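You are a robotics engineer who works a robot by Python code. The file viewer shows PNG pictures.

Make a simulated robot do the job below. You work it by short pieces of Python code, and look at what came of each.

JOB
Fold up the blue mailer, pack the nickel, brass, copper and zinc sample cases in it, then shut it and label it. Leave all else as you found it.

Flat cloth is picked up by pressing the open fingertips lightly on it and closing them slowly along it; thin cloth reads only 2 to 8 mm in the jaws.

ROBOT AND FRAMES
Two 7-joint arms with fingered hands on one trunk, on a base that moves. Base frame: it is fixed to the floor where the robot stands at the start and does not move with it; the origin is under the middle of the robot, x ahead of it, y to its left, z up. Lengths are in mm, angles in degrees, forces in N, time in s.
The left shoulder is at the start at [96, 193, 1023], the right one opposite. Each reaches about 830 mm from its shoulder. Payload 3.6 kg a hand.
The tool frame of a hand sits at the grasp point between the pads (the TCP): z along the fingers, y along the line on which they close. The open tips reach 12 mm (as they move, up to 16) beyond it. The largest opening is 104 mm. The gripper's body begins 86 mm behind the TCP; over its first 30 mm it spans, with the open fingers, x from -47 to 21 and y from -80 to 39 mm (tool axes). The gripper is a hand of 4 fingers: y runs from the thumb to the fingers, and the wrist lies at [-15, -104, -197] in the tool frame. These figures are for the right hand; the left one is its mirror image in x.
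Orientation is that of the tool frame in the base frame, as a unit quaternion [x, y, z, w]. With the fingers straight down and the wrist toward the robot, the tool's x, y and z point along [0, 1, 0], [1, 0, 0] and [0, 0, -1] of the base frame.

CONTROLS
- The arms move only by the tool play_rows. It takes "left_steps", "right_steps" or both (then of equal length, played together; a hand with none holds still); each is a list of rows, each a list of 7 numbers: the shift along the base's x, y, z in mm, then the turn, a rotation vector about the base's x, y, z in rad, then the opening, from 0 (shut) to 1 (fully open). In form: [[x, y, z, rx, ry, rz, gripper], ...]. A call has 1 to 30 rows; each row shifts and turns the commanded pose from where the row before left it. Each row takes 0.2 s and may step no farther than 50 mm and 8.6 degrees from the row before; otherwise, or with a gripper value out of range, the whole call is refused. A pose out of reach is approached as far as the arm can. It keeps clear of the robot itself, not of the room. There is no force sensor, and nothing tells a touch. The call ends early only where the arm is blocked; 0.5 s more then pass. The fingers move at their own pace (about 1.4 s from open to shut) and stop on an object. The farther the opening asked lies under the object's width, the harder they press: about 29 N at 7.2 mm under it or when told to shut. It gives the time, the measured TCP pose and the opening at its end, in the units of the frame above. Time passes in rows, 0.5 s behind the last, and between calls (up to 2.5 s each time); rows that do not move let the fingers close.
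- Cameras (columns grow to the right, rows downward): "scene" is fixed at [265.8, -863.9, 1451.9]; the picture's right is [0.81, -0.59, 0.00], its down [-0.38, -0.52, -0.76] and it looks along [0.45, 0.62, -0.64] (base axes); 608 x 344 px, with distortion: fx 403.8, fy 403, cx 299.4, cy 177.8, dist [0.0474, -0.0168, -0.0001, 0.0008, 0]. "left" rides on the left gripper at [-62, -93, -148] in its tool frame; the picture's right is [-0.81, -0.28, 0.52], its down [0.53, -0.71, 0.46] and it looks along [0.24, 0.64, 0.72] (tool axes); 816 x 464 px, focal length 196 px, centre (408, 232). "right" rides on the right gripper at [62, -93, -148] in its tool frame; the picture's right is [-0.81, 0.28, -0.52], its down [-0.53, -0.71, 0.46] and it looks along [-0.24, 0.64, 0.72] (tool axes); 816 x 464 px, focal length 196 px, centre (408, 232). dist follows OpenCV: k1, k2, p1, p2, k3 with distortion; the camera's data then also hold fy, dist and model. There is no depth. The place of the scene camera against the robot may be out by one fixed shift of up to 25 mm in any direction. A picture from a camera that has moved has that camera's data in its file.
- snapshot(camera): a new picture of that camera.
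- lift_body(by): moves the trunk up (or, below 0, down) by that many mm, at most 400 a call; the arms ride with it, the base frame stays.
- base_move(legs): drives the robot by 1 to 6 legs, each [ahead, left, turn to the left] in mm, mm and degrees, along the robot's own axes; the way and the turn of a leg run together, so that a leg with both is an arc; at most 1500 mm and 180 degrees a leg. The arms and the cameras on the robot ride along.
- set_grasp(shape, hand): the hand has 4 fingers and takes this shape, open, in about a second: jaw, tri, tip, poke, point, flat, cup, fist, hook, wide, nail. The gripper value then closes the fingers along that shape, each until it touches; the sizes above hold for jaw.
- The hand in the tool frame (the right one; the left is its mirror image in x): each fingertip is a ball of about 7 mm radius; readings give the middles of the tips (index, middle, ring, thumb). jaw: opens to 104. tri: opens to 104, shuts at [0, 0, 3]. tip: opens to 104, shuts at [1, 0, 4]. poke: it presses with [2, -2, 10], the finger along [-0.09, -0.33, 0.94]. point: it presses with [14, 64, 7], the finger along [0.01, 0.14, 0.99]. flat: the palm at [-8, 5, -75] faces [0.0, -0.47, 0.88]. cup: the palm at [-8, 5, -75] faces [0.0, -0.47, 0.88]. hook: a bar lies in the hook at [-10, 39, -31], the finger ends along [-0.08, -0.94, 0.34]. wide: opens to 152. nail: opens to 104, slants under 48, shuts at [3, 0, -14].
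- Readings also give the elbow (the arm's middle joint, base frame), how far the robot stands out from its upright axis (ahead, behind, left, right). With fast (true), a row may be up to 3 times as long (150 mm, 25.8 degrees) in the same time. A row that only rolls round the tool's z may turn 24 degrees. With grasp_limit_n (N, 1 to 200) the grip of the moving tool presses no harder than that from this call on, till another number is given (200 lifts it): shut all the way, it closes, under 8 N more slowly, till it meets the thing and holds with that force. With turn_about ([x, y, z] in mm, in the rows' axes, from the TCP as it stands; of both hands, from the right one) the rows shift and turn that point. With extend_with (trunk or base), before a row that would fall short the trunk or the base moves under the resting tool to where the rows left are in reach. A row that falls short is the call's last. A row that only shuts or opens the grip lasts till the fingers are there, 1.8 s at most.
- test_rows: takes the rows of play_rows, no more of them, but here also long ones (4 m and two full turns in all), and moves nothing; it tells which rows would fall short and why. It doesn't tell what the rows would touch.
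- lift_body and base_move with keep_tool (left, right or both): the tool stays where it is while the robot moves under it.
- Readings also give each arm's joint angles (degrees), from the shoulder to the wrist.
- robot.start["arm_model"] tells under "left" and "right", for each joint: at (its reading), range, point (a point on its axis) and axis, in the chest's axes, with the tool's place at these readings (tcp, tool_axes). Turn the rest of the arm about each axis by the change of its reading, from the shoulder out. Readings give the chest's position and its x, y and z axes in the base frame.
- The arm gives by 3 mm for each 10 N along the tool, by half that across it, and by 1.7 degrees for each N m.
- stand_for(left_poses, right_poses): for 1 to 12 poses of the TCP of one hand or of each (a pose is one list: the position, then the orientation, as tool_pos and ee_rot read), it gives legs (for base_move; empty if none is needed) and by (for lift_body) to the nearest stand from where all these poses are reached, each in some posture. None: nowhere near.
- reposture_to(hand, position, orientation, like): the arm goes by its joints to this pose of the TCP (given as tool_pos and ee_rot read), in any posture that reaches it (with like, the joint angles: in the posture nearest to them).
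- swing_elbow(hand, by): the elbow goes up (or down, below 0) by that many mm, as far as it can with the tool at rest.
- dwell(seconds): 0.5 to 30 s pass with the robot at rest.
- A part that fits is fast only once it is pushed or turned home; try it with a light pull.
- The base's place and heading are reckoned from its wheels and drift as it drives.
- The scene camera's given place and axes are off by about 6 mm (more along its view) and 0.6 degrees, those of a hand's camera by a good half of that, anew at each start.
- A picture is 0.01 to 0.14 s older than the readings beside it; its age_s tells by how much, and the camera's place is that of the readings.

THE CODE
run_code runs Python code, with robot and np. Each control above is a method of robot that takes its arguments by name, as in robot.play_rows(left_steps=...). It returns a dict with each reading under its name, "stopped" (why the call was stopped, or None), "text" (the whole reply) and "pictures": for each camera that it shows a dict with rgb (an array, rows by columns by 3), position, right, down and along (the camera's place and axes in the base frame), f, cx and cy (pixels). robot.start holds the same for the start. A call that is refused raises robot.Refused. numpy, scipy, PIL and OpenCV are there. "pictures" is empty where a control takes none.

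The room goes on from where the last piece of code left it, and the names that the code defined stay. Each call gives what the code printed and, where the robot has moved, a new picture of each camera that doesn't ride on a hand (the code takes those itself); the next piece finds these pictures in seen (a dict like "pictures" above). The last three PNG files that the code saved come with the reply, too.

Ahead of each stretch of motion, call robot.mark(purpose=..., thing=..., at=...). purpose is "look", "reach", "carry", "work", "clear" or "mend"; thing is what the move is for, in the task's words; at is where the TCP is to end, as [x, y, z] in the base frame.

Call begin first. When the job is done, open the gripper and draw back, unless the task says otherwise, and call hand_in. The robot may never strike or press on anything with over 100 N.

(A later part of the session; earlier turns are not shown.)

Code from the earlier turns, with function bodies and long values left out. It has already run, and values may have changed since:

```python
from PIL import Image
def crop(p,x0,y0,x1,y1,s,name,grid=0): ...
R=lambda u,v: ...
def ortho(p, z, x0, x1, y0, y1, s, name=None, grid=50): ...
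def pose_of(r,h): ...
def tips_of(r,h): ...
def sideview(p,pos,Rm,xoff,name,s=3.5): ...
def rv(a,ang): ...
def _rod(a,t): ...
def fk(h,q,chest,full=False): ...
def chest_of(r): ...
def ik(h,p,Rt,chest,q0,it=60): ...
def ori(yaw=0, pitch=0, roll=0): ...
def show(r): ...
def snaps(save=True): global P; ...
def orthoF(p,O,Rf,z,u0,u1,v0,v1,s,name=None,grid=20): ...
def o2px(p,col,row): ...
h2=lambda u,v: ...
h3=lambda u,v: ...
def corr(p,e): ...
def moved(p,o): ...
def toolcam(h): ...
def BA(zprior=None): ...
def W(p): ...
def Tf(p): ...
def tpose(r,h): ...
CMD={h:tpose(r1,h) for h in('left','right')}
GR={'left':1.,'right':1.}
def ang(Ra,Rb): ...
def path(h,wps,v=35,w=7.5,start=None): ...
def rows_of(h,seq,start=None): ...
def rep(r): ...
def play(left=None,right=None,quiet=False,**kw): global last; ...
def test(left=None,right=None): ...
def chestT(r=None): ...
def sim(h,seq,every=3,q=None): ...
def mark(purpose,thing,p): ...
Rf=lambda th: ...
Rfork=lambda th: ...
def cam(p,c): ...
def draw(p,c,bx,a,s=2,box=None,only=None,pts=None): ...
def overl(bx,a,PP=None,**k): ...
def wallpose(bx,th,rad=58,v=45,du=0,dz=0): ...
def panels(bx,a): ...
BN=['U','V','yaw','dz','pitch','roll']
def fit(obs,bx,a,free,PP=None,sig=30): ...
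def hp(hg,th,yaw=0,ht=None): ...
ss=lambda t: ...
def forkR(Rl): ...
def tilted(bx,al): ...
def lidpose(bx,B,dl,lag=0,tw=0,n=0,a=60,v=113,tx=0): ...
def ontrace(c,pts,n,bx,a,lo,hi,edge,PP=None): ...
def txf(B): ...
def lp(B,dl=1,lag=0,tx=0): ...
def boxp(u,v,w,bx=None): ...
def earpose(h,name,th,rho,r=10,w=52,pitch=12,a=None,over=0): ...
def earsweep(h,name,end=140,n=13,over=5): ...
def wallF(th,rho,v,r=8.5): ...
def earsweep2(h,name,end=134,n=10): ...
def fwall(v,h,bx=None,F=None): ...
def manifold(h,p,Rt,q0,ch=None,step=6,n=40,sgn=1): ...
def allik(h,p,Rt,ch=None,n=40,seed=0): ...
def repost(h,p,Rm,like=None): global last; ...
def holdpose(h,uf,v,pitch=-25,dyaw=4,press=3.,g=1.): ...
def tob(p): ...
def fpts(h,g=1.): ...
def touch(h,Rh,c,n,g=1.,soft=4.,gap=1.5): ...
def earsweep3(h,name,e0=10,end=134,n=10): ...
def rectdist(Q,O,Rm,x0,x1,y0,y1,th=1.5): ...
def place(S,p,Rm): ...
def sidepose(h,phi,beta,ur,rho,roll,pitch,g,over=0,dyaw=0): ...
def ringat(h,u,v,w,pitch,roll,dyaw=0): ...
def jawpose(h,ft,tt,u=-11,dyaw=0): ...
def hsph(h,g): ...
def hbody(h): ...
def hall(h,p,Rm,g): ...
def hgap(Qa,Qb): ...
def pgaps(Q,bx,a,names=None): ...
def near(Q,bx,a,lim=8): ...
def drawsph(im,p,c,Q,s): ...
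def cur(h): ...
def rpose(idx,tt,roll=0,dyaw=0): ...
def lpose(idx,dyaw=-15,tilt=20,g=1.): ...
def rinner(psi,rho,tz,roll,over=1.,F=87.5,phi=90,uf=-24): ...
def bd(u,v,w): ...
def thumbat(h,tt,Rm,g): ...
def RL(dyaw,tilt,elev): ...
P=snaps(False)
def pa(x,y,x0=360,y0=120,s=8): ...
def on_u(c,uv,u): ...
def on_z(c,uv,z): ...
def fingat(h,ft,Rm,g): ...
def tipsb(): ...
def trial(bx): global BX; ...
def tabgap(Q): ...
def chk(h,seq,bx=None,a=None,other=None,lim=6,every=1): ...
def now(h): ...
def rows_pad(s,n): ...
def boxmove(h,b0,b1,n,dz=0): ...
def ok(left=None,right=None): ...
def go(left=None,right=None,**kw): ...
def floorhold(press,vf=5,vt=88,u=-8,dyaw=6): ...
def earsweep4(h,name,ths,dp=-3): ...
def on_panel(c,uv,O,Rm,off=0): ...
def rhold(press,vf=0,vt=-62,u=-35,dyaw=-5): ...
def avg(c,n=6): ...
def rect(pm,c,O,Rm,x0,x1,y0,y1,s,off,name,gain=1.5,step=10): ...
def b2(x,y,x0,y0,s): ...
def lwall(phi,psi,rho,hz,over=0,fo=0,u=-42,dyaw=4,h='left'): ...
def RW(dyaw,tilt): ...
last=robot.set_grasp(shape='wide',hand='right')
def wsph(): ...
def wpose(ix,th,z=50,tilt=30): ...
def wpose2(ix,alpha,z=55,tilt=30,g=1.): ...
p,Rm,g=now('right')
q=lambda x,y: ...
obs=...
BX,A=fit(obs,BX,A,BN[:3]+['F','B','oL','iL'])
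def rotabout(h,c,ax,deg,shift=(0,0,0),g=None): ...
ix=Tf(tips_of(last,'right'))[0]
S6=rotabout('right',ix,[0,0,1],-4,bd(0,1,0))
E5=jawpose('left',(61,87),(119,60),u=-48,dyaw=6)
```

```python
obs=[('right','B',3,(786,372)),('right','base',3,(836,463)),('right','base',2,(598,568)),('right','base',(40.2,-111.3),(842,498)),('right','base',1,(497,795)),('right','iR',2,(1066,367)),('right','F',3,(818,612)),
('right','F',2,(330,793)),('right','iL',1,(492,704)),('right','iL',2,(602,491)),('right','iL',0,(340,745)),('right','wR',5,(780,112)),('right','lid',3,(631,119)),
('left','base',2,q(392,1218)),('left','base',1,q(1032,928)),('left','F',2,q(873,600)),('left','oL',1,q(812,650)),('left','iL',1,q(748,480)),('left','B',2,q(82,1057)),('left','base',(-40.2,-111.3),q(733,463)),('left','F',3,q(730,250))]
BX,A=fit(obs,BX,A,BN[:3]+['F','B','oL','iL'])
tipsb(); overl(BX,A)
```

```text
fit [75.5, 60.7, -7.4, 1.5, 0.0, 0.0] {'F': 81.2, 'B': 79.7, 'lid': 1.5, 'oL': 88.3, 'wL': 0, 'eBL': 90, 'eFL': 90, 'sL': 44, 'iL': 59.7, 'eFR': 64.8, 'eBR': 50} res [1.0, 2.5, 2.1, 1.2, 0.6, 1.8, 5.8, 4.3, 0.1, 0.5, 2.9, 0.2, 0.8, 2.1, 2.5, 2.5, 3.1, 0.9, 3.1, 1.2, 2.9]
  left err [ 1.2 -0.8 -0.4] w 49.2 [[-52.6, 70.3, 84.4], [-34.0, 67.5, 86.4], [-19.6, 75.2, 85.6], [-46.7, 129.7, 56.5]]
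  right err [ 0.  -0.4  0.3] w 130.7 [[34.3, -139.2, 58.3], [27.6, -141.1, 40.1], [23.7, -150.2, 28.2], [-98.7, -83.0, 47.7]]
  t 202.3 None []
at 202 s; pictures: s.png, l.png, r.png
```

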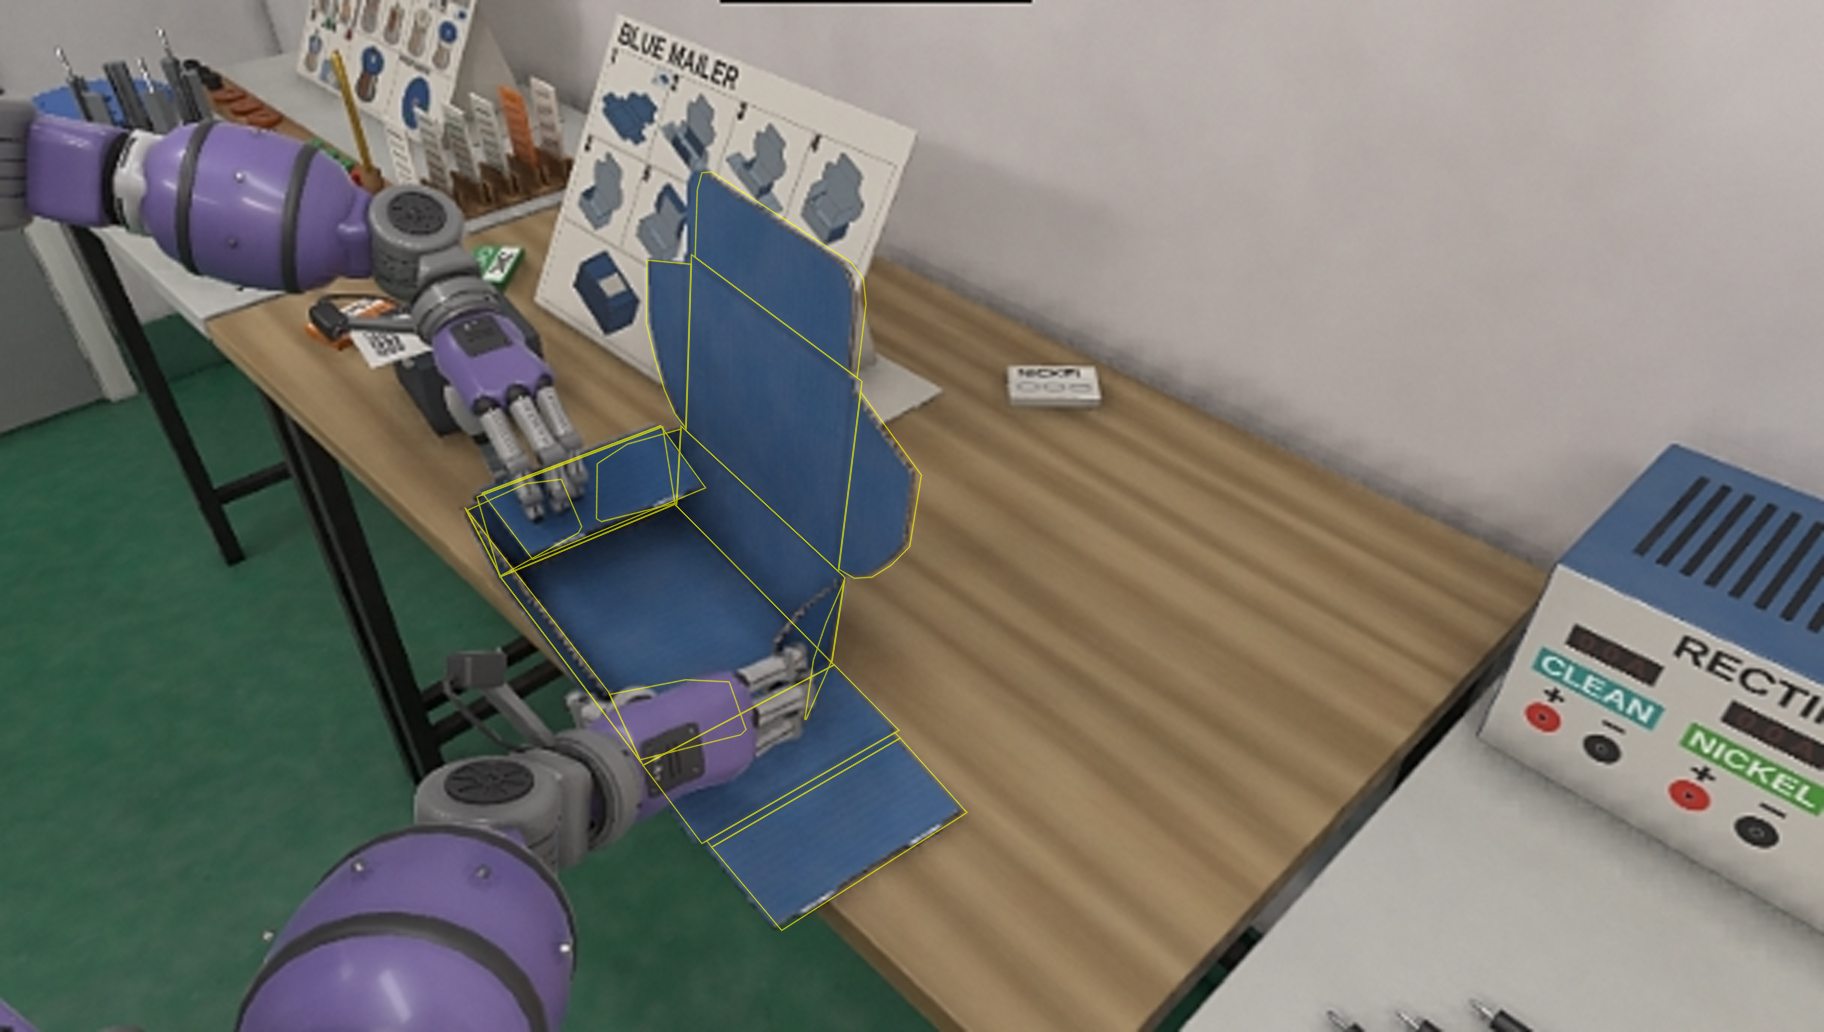

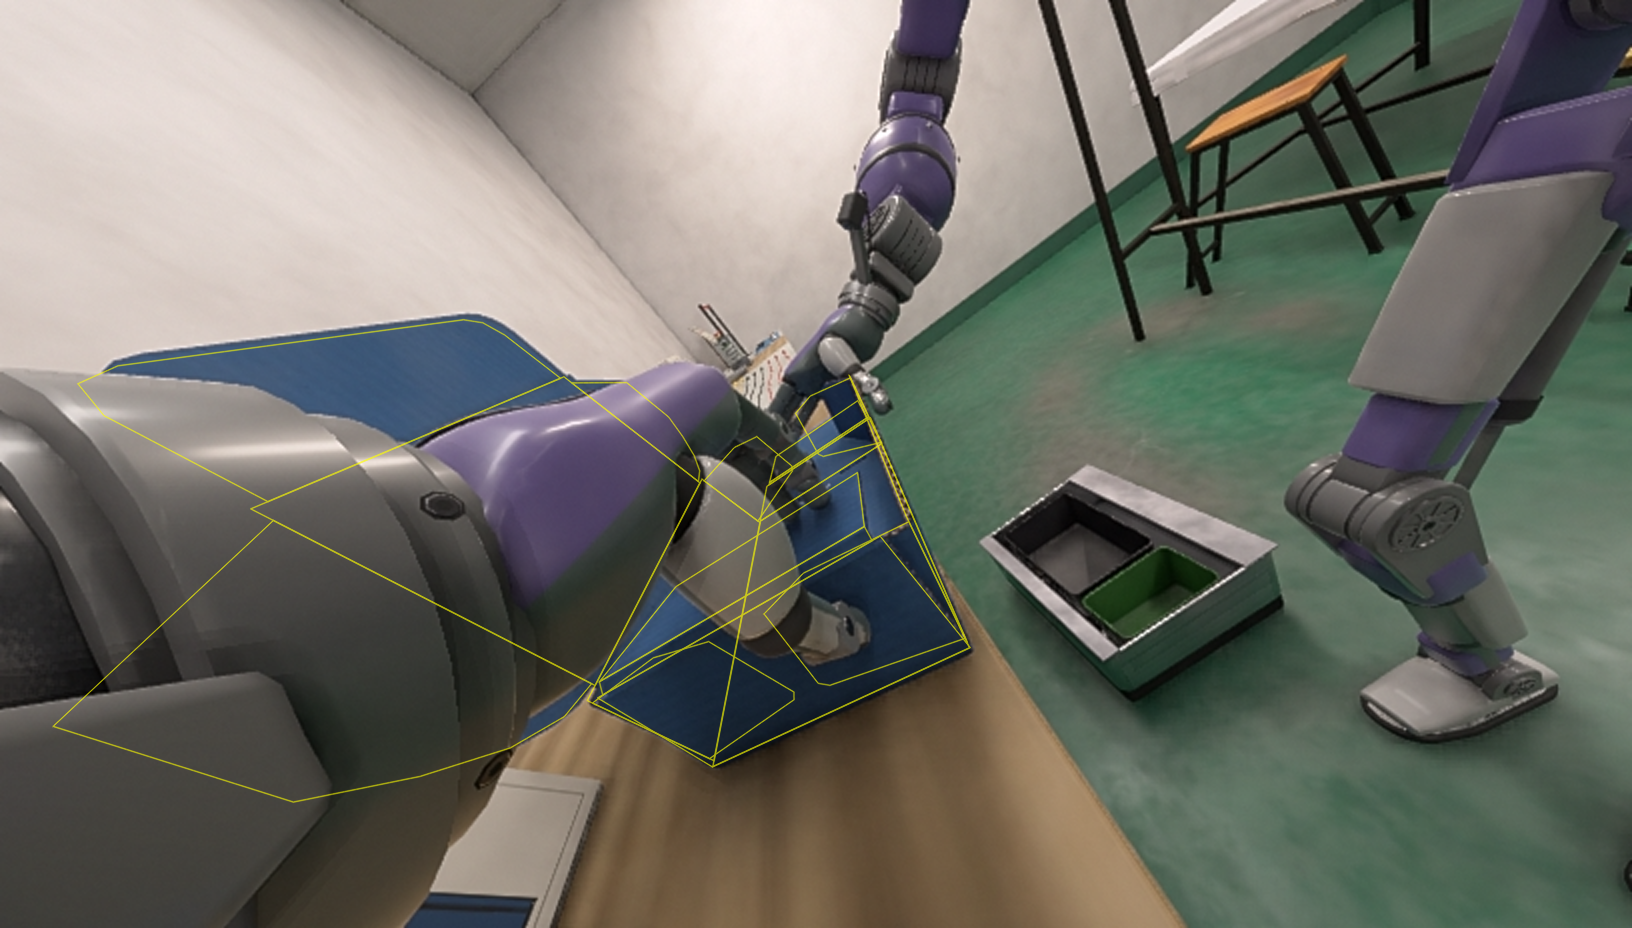

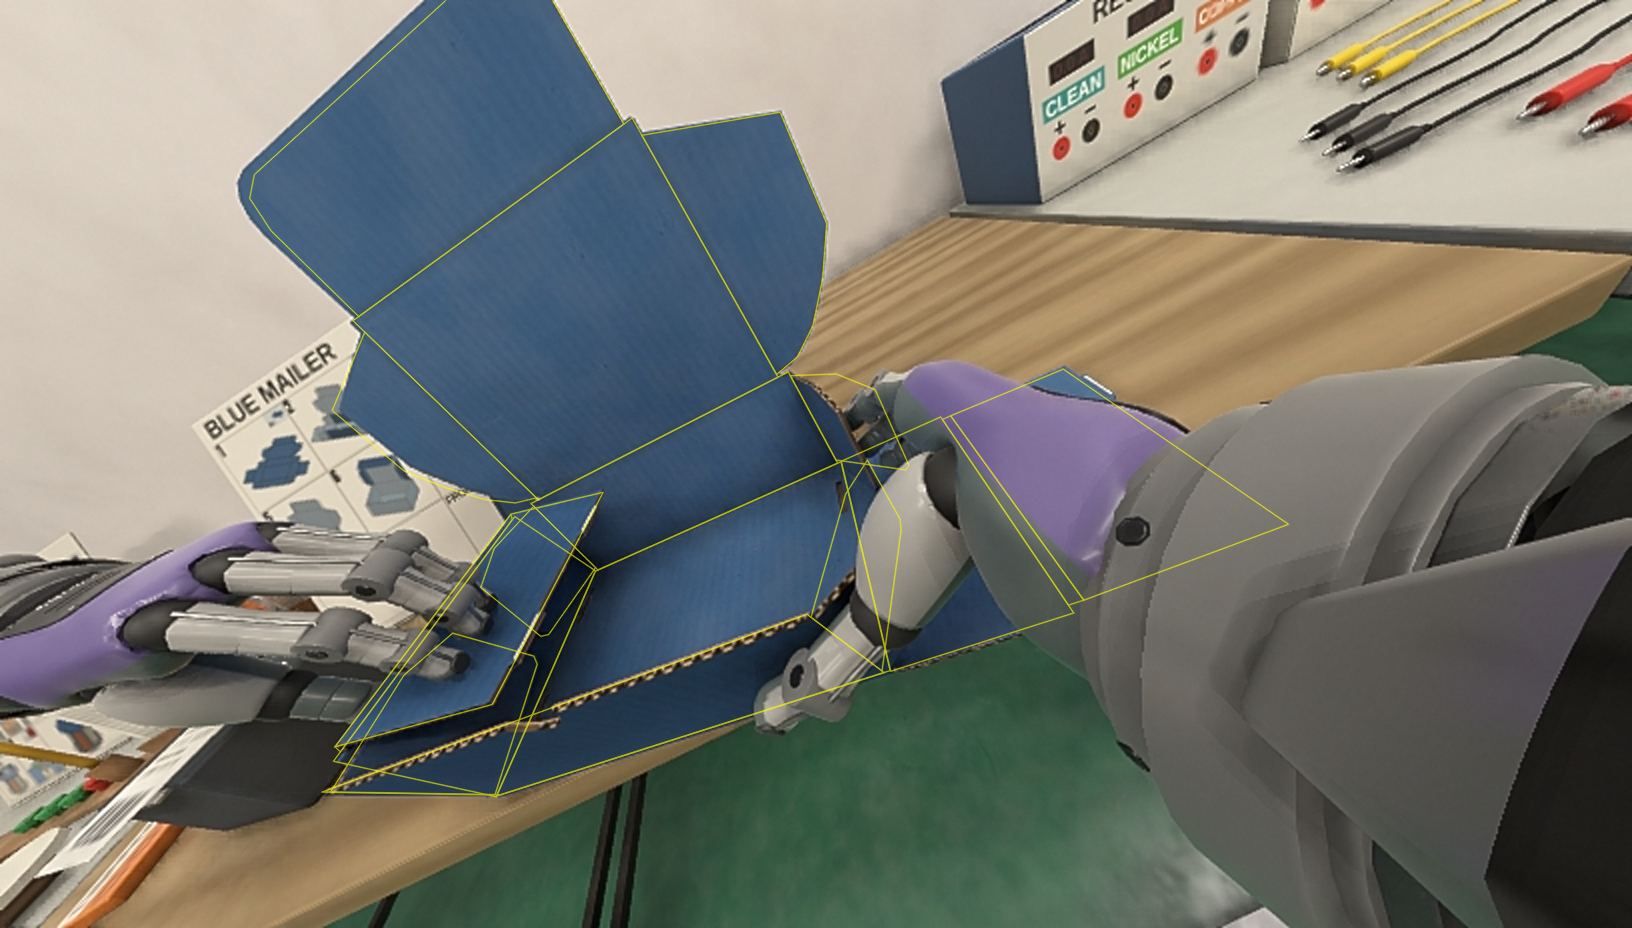

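```python
print(tob(CMD['left'][0]+CMD['left'][1]@[0,-8-52*GR['left'],2.5]).round(1),GR)
E6=jawpose('left',(65,82),(121,58),u=-48,dyaw=2); E7=jawpose('left',(69,68),(121,55),u=-48,dyaw=2)
r=go(left=path('left',[(*E6,2),(*E7,3)]))
snaps(False); crop(P['left'],280,140,520,400,5,'s.png'); Image.fromarray(P['right']['rgb']).resize((1632,928),Image.LANCZOS).save('r.png')
```

```text
[-47.8 125.4  60. ] {'left': np.float64(0.46837254306177056), 'right': np.float64(0.0)}
  left err [ 0.6 -1.9  4.1] w 35.6 [[-52.5, 73.3, 69.9], [-35.3, 71.7, 71.2], [-20.2, 76.2, 73.6], [-48.7, 121.7, 57.8]]
  right err [-0.5 -0.6  0.1] w 122.3 [[31.4, -133.4, 56.0], [22.9, -136.5, 38.3], [19.9, -145.4, 24.2], [-91.0, -83.3, 46.8]]
  t 203.8 None []
at 204 s; pictures: scene, s.png, r.png
```

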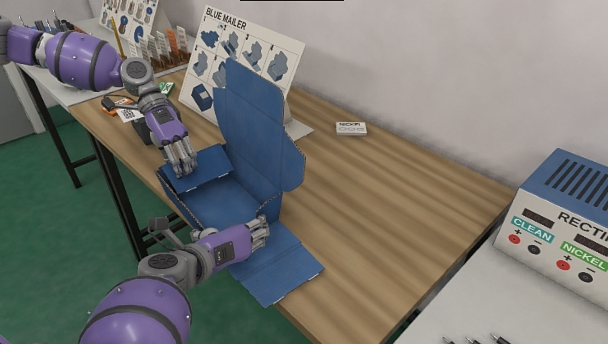

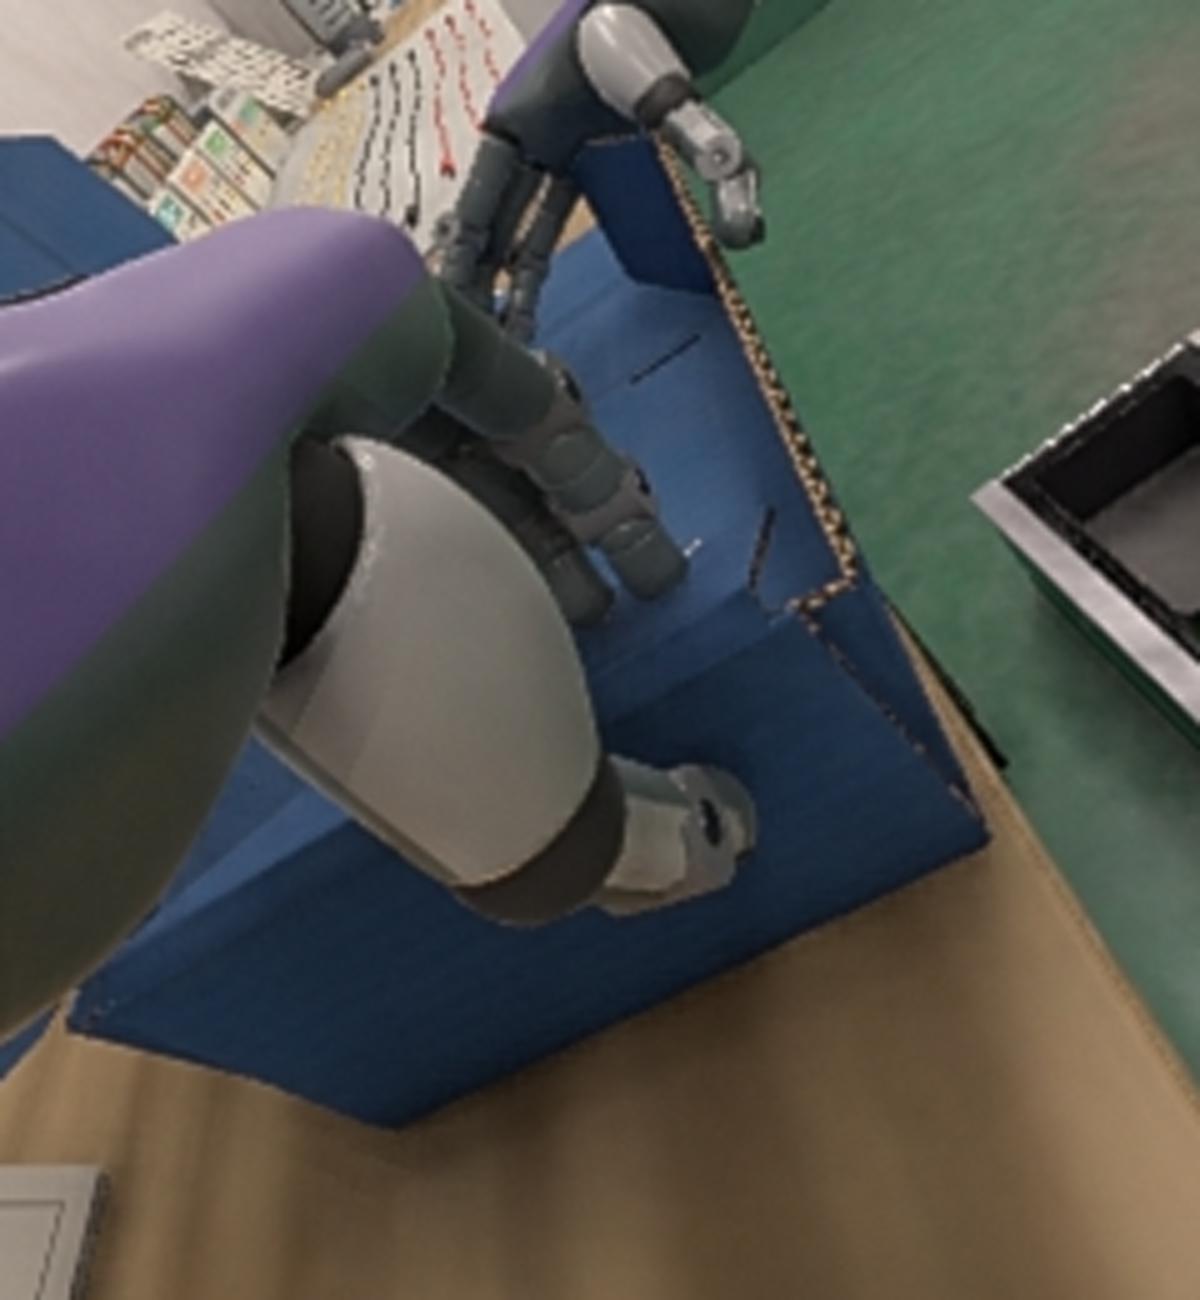

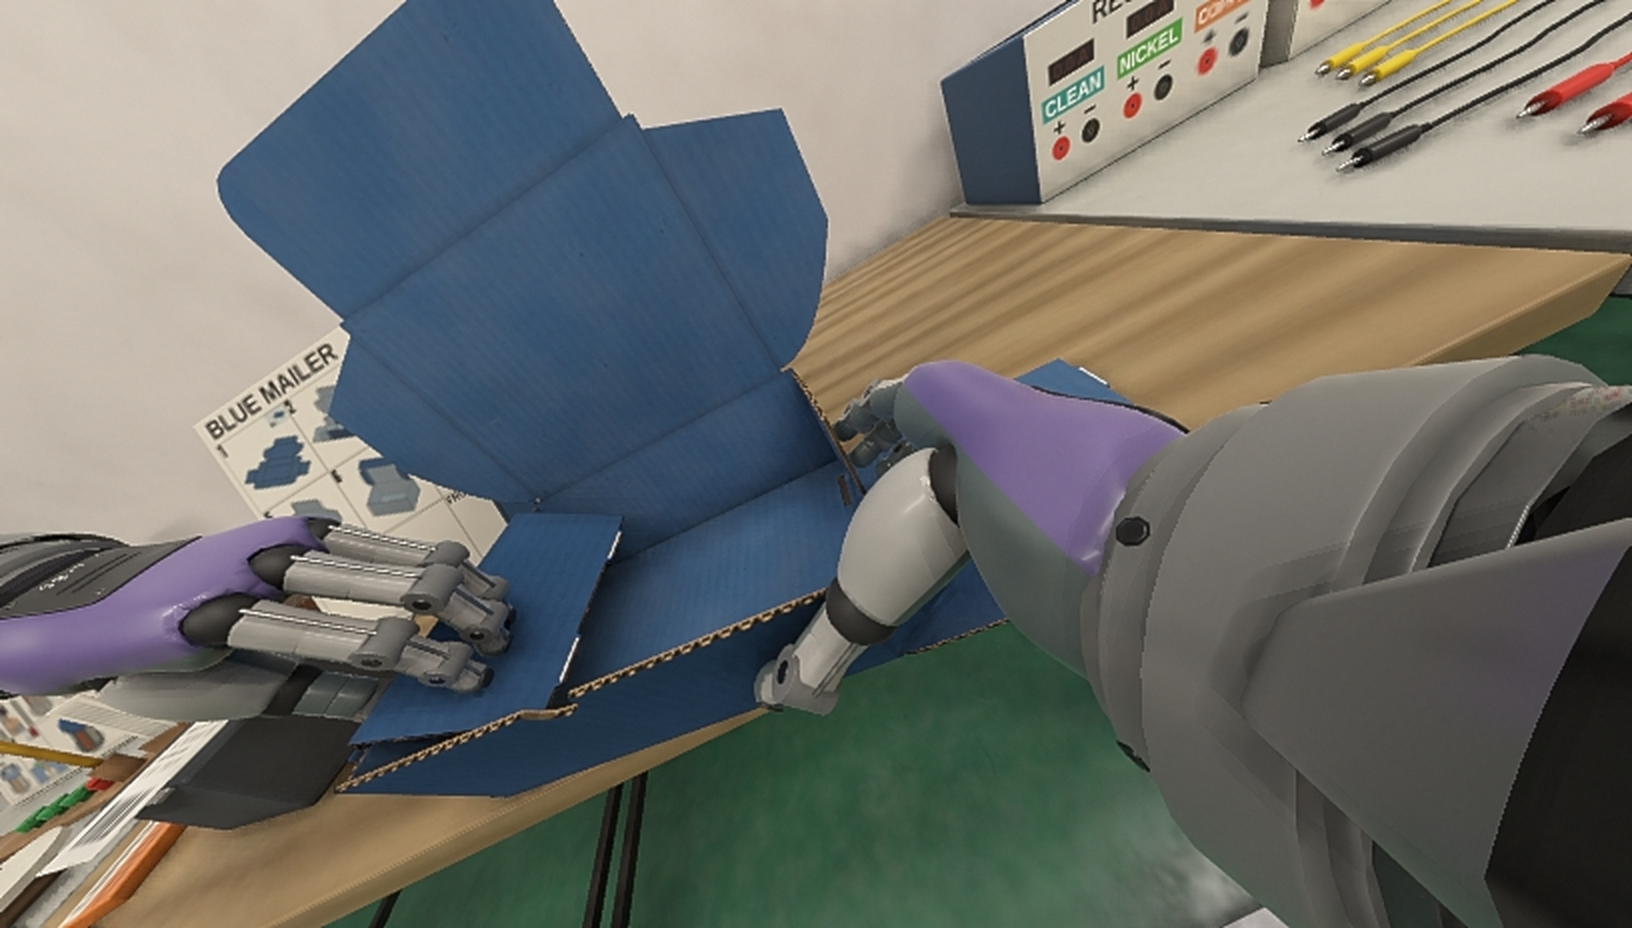

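```python
import inspect
print(BX, A)
P=snaps(True)
```

```text
[75.49929324310101, 60.710643201569525, -7.43835733191791, 1.5, 0, 0] {'F': 81.1999710488565, 'B': 79.65206876855021, 'lid': 1.5, 'oL': 88.32899815325234, 'wL': 0, 'eBL': 90, 'eFL': 90, 'sL': 44, 'iL': 59.69510758569706, 'eFR': 64.82832865677685, 'eBR': 50}
at 204 s; pictures: s.png, l.png, r.png
```

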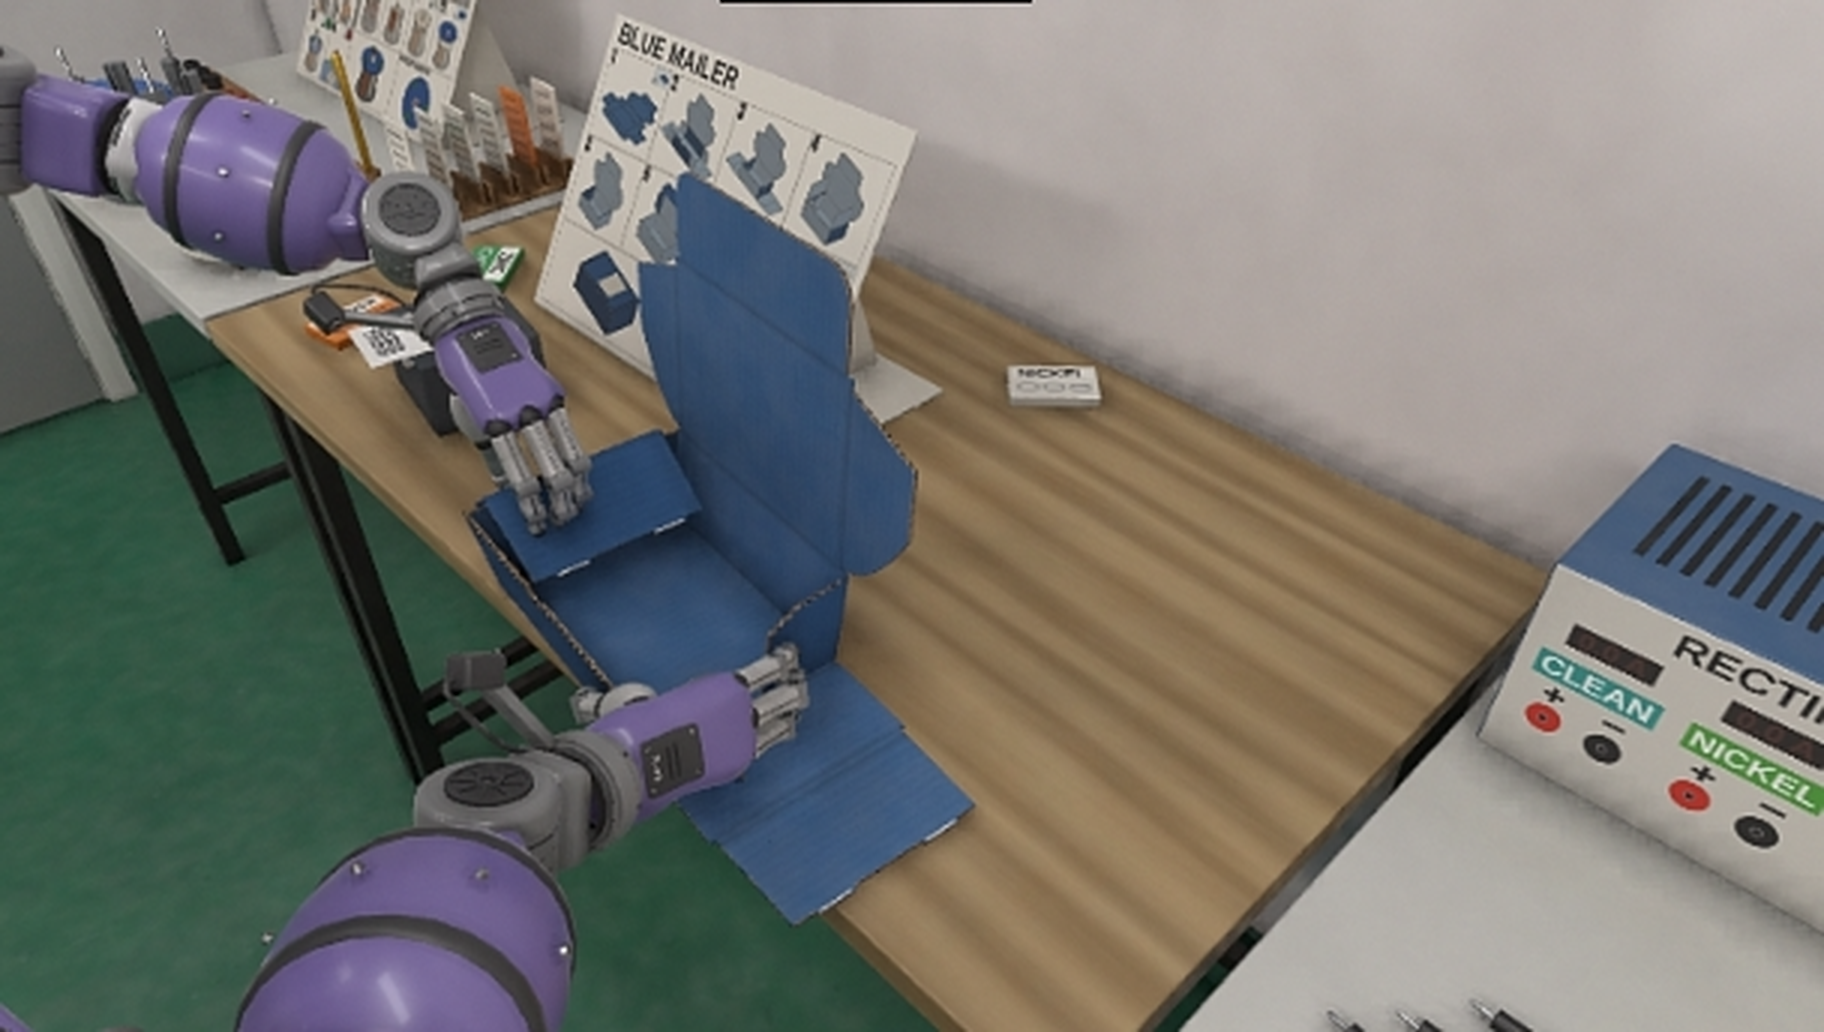

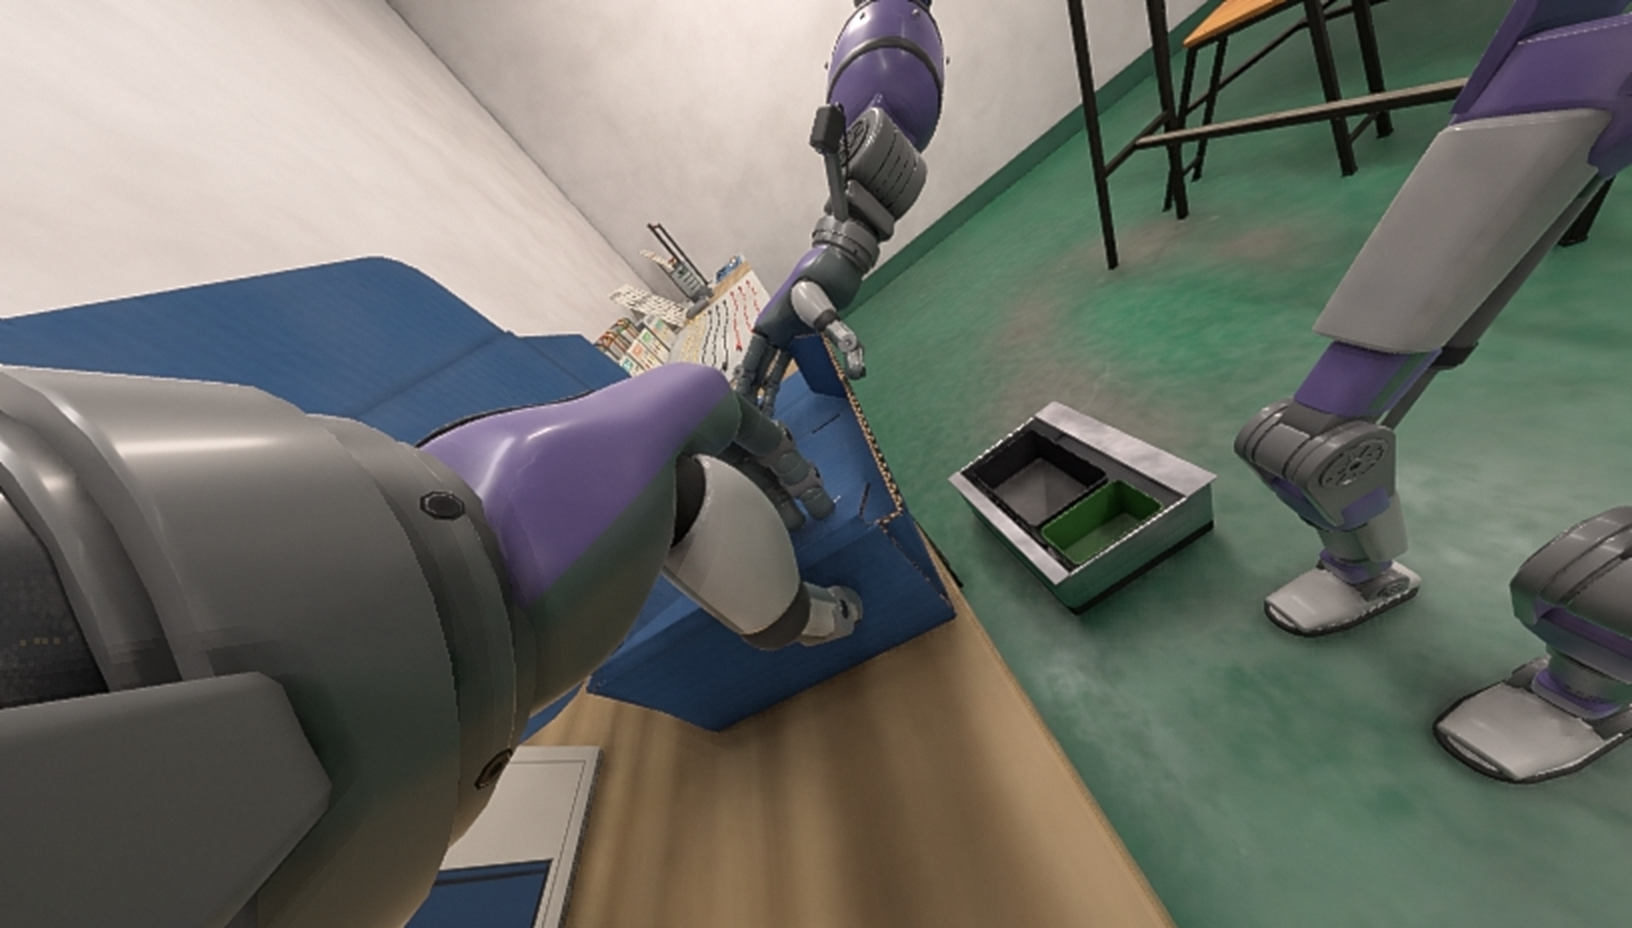

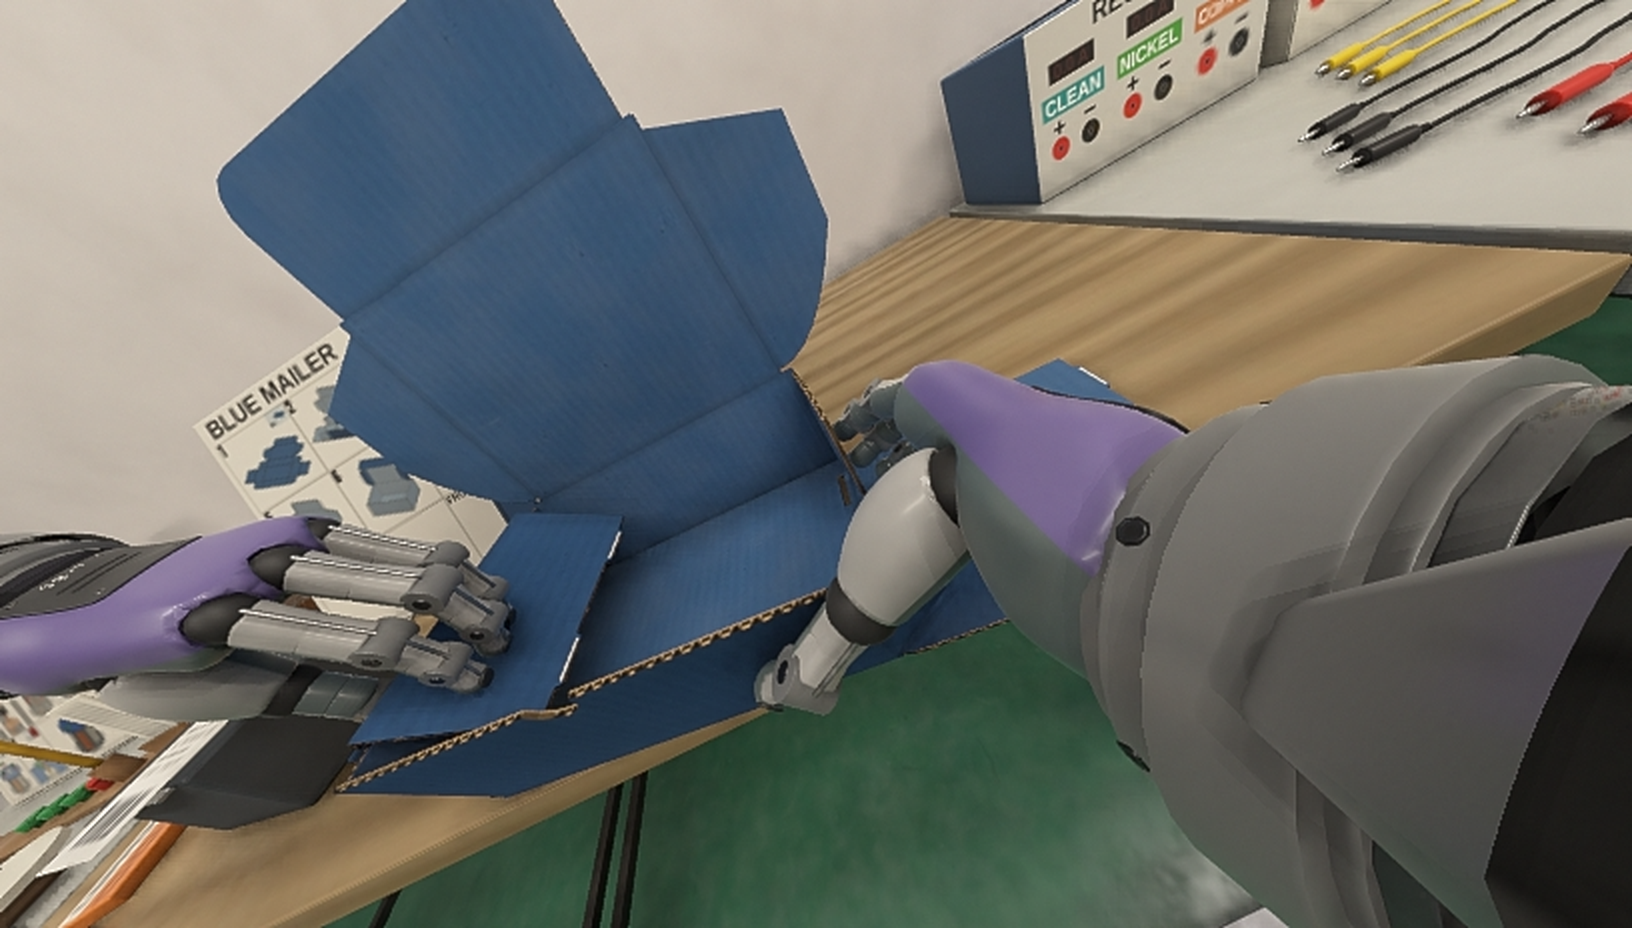

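```python
A.update(oL=91,sL=52,iL=67,F=82,B=81,eBR=80)
overl(BX,A)
```

```text
at 204 s; pictures: s.png, l.png, r.png
```

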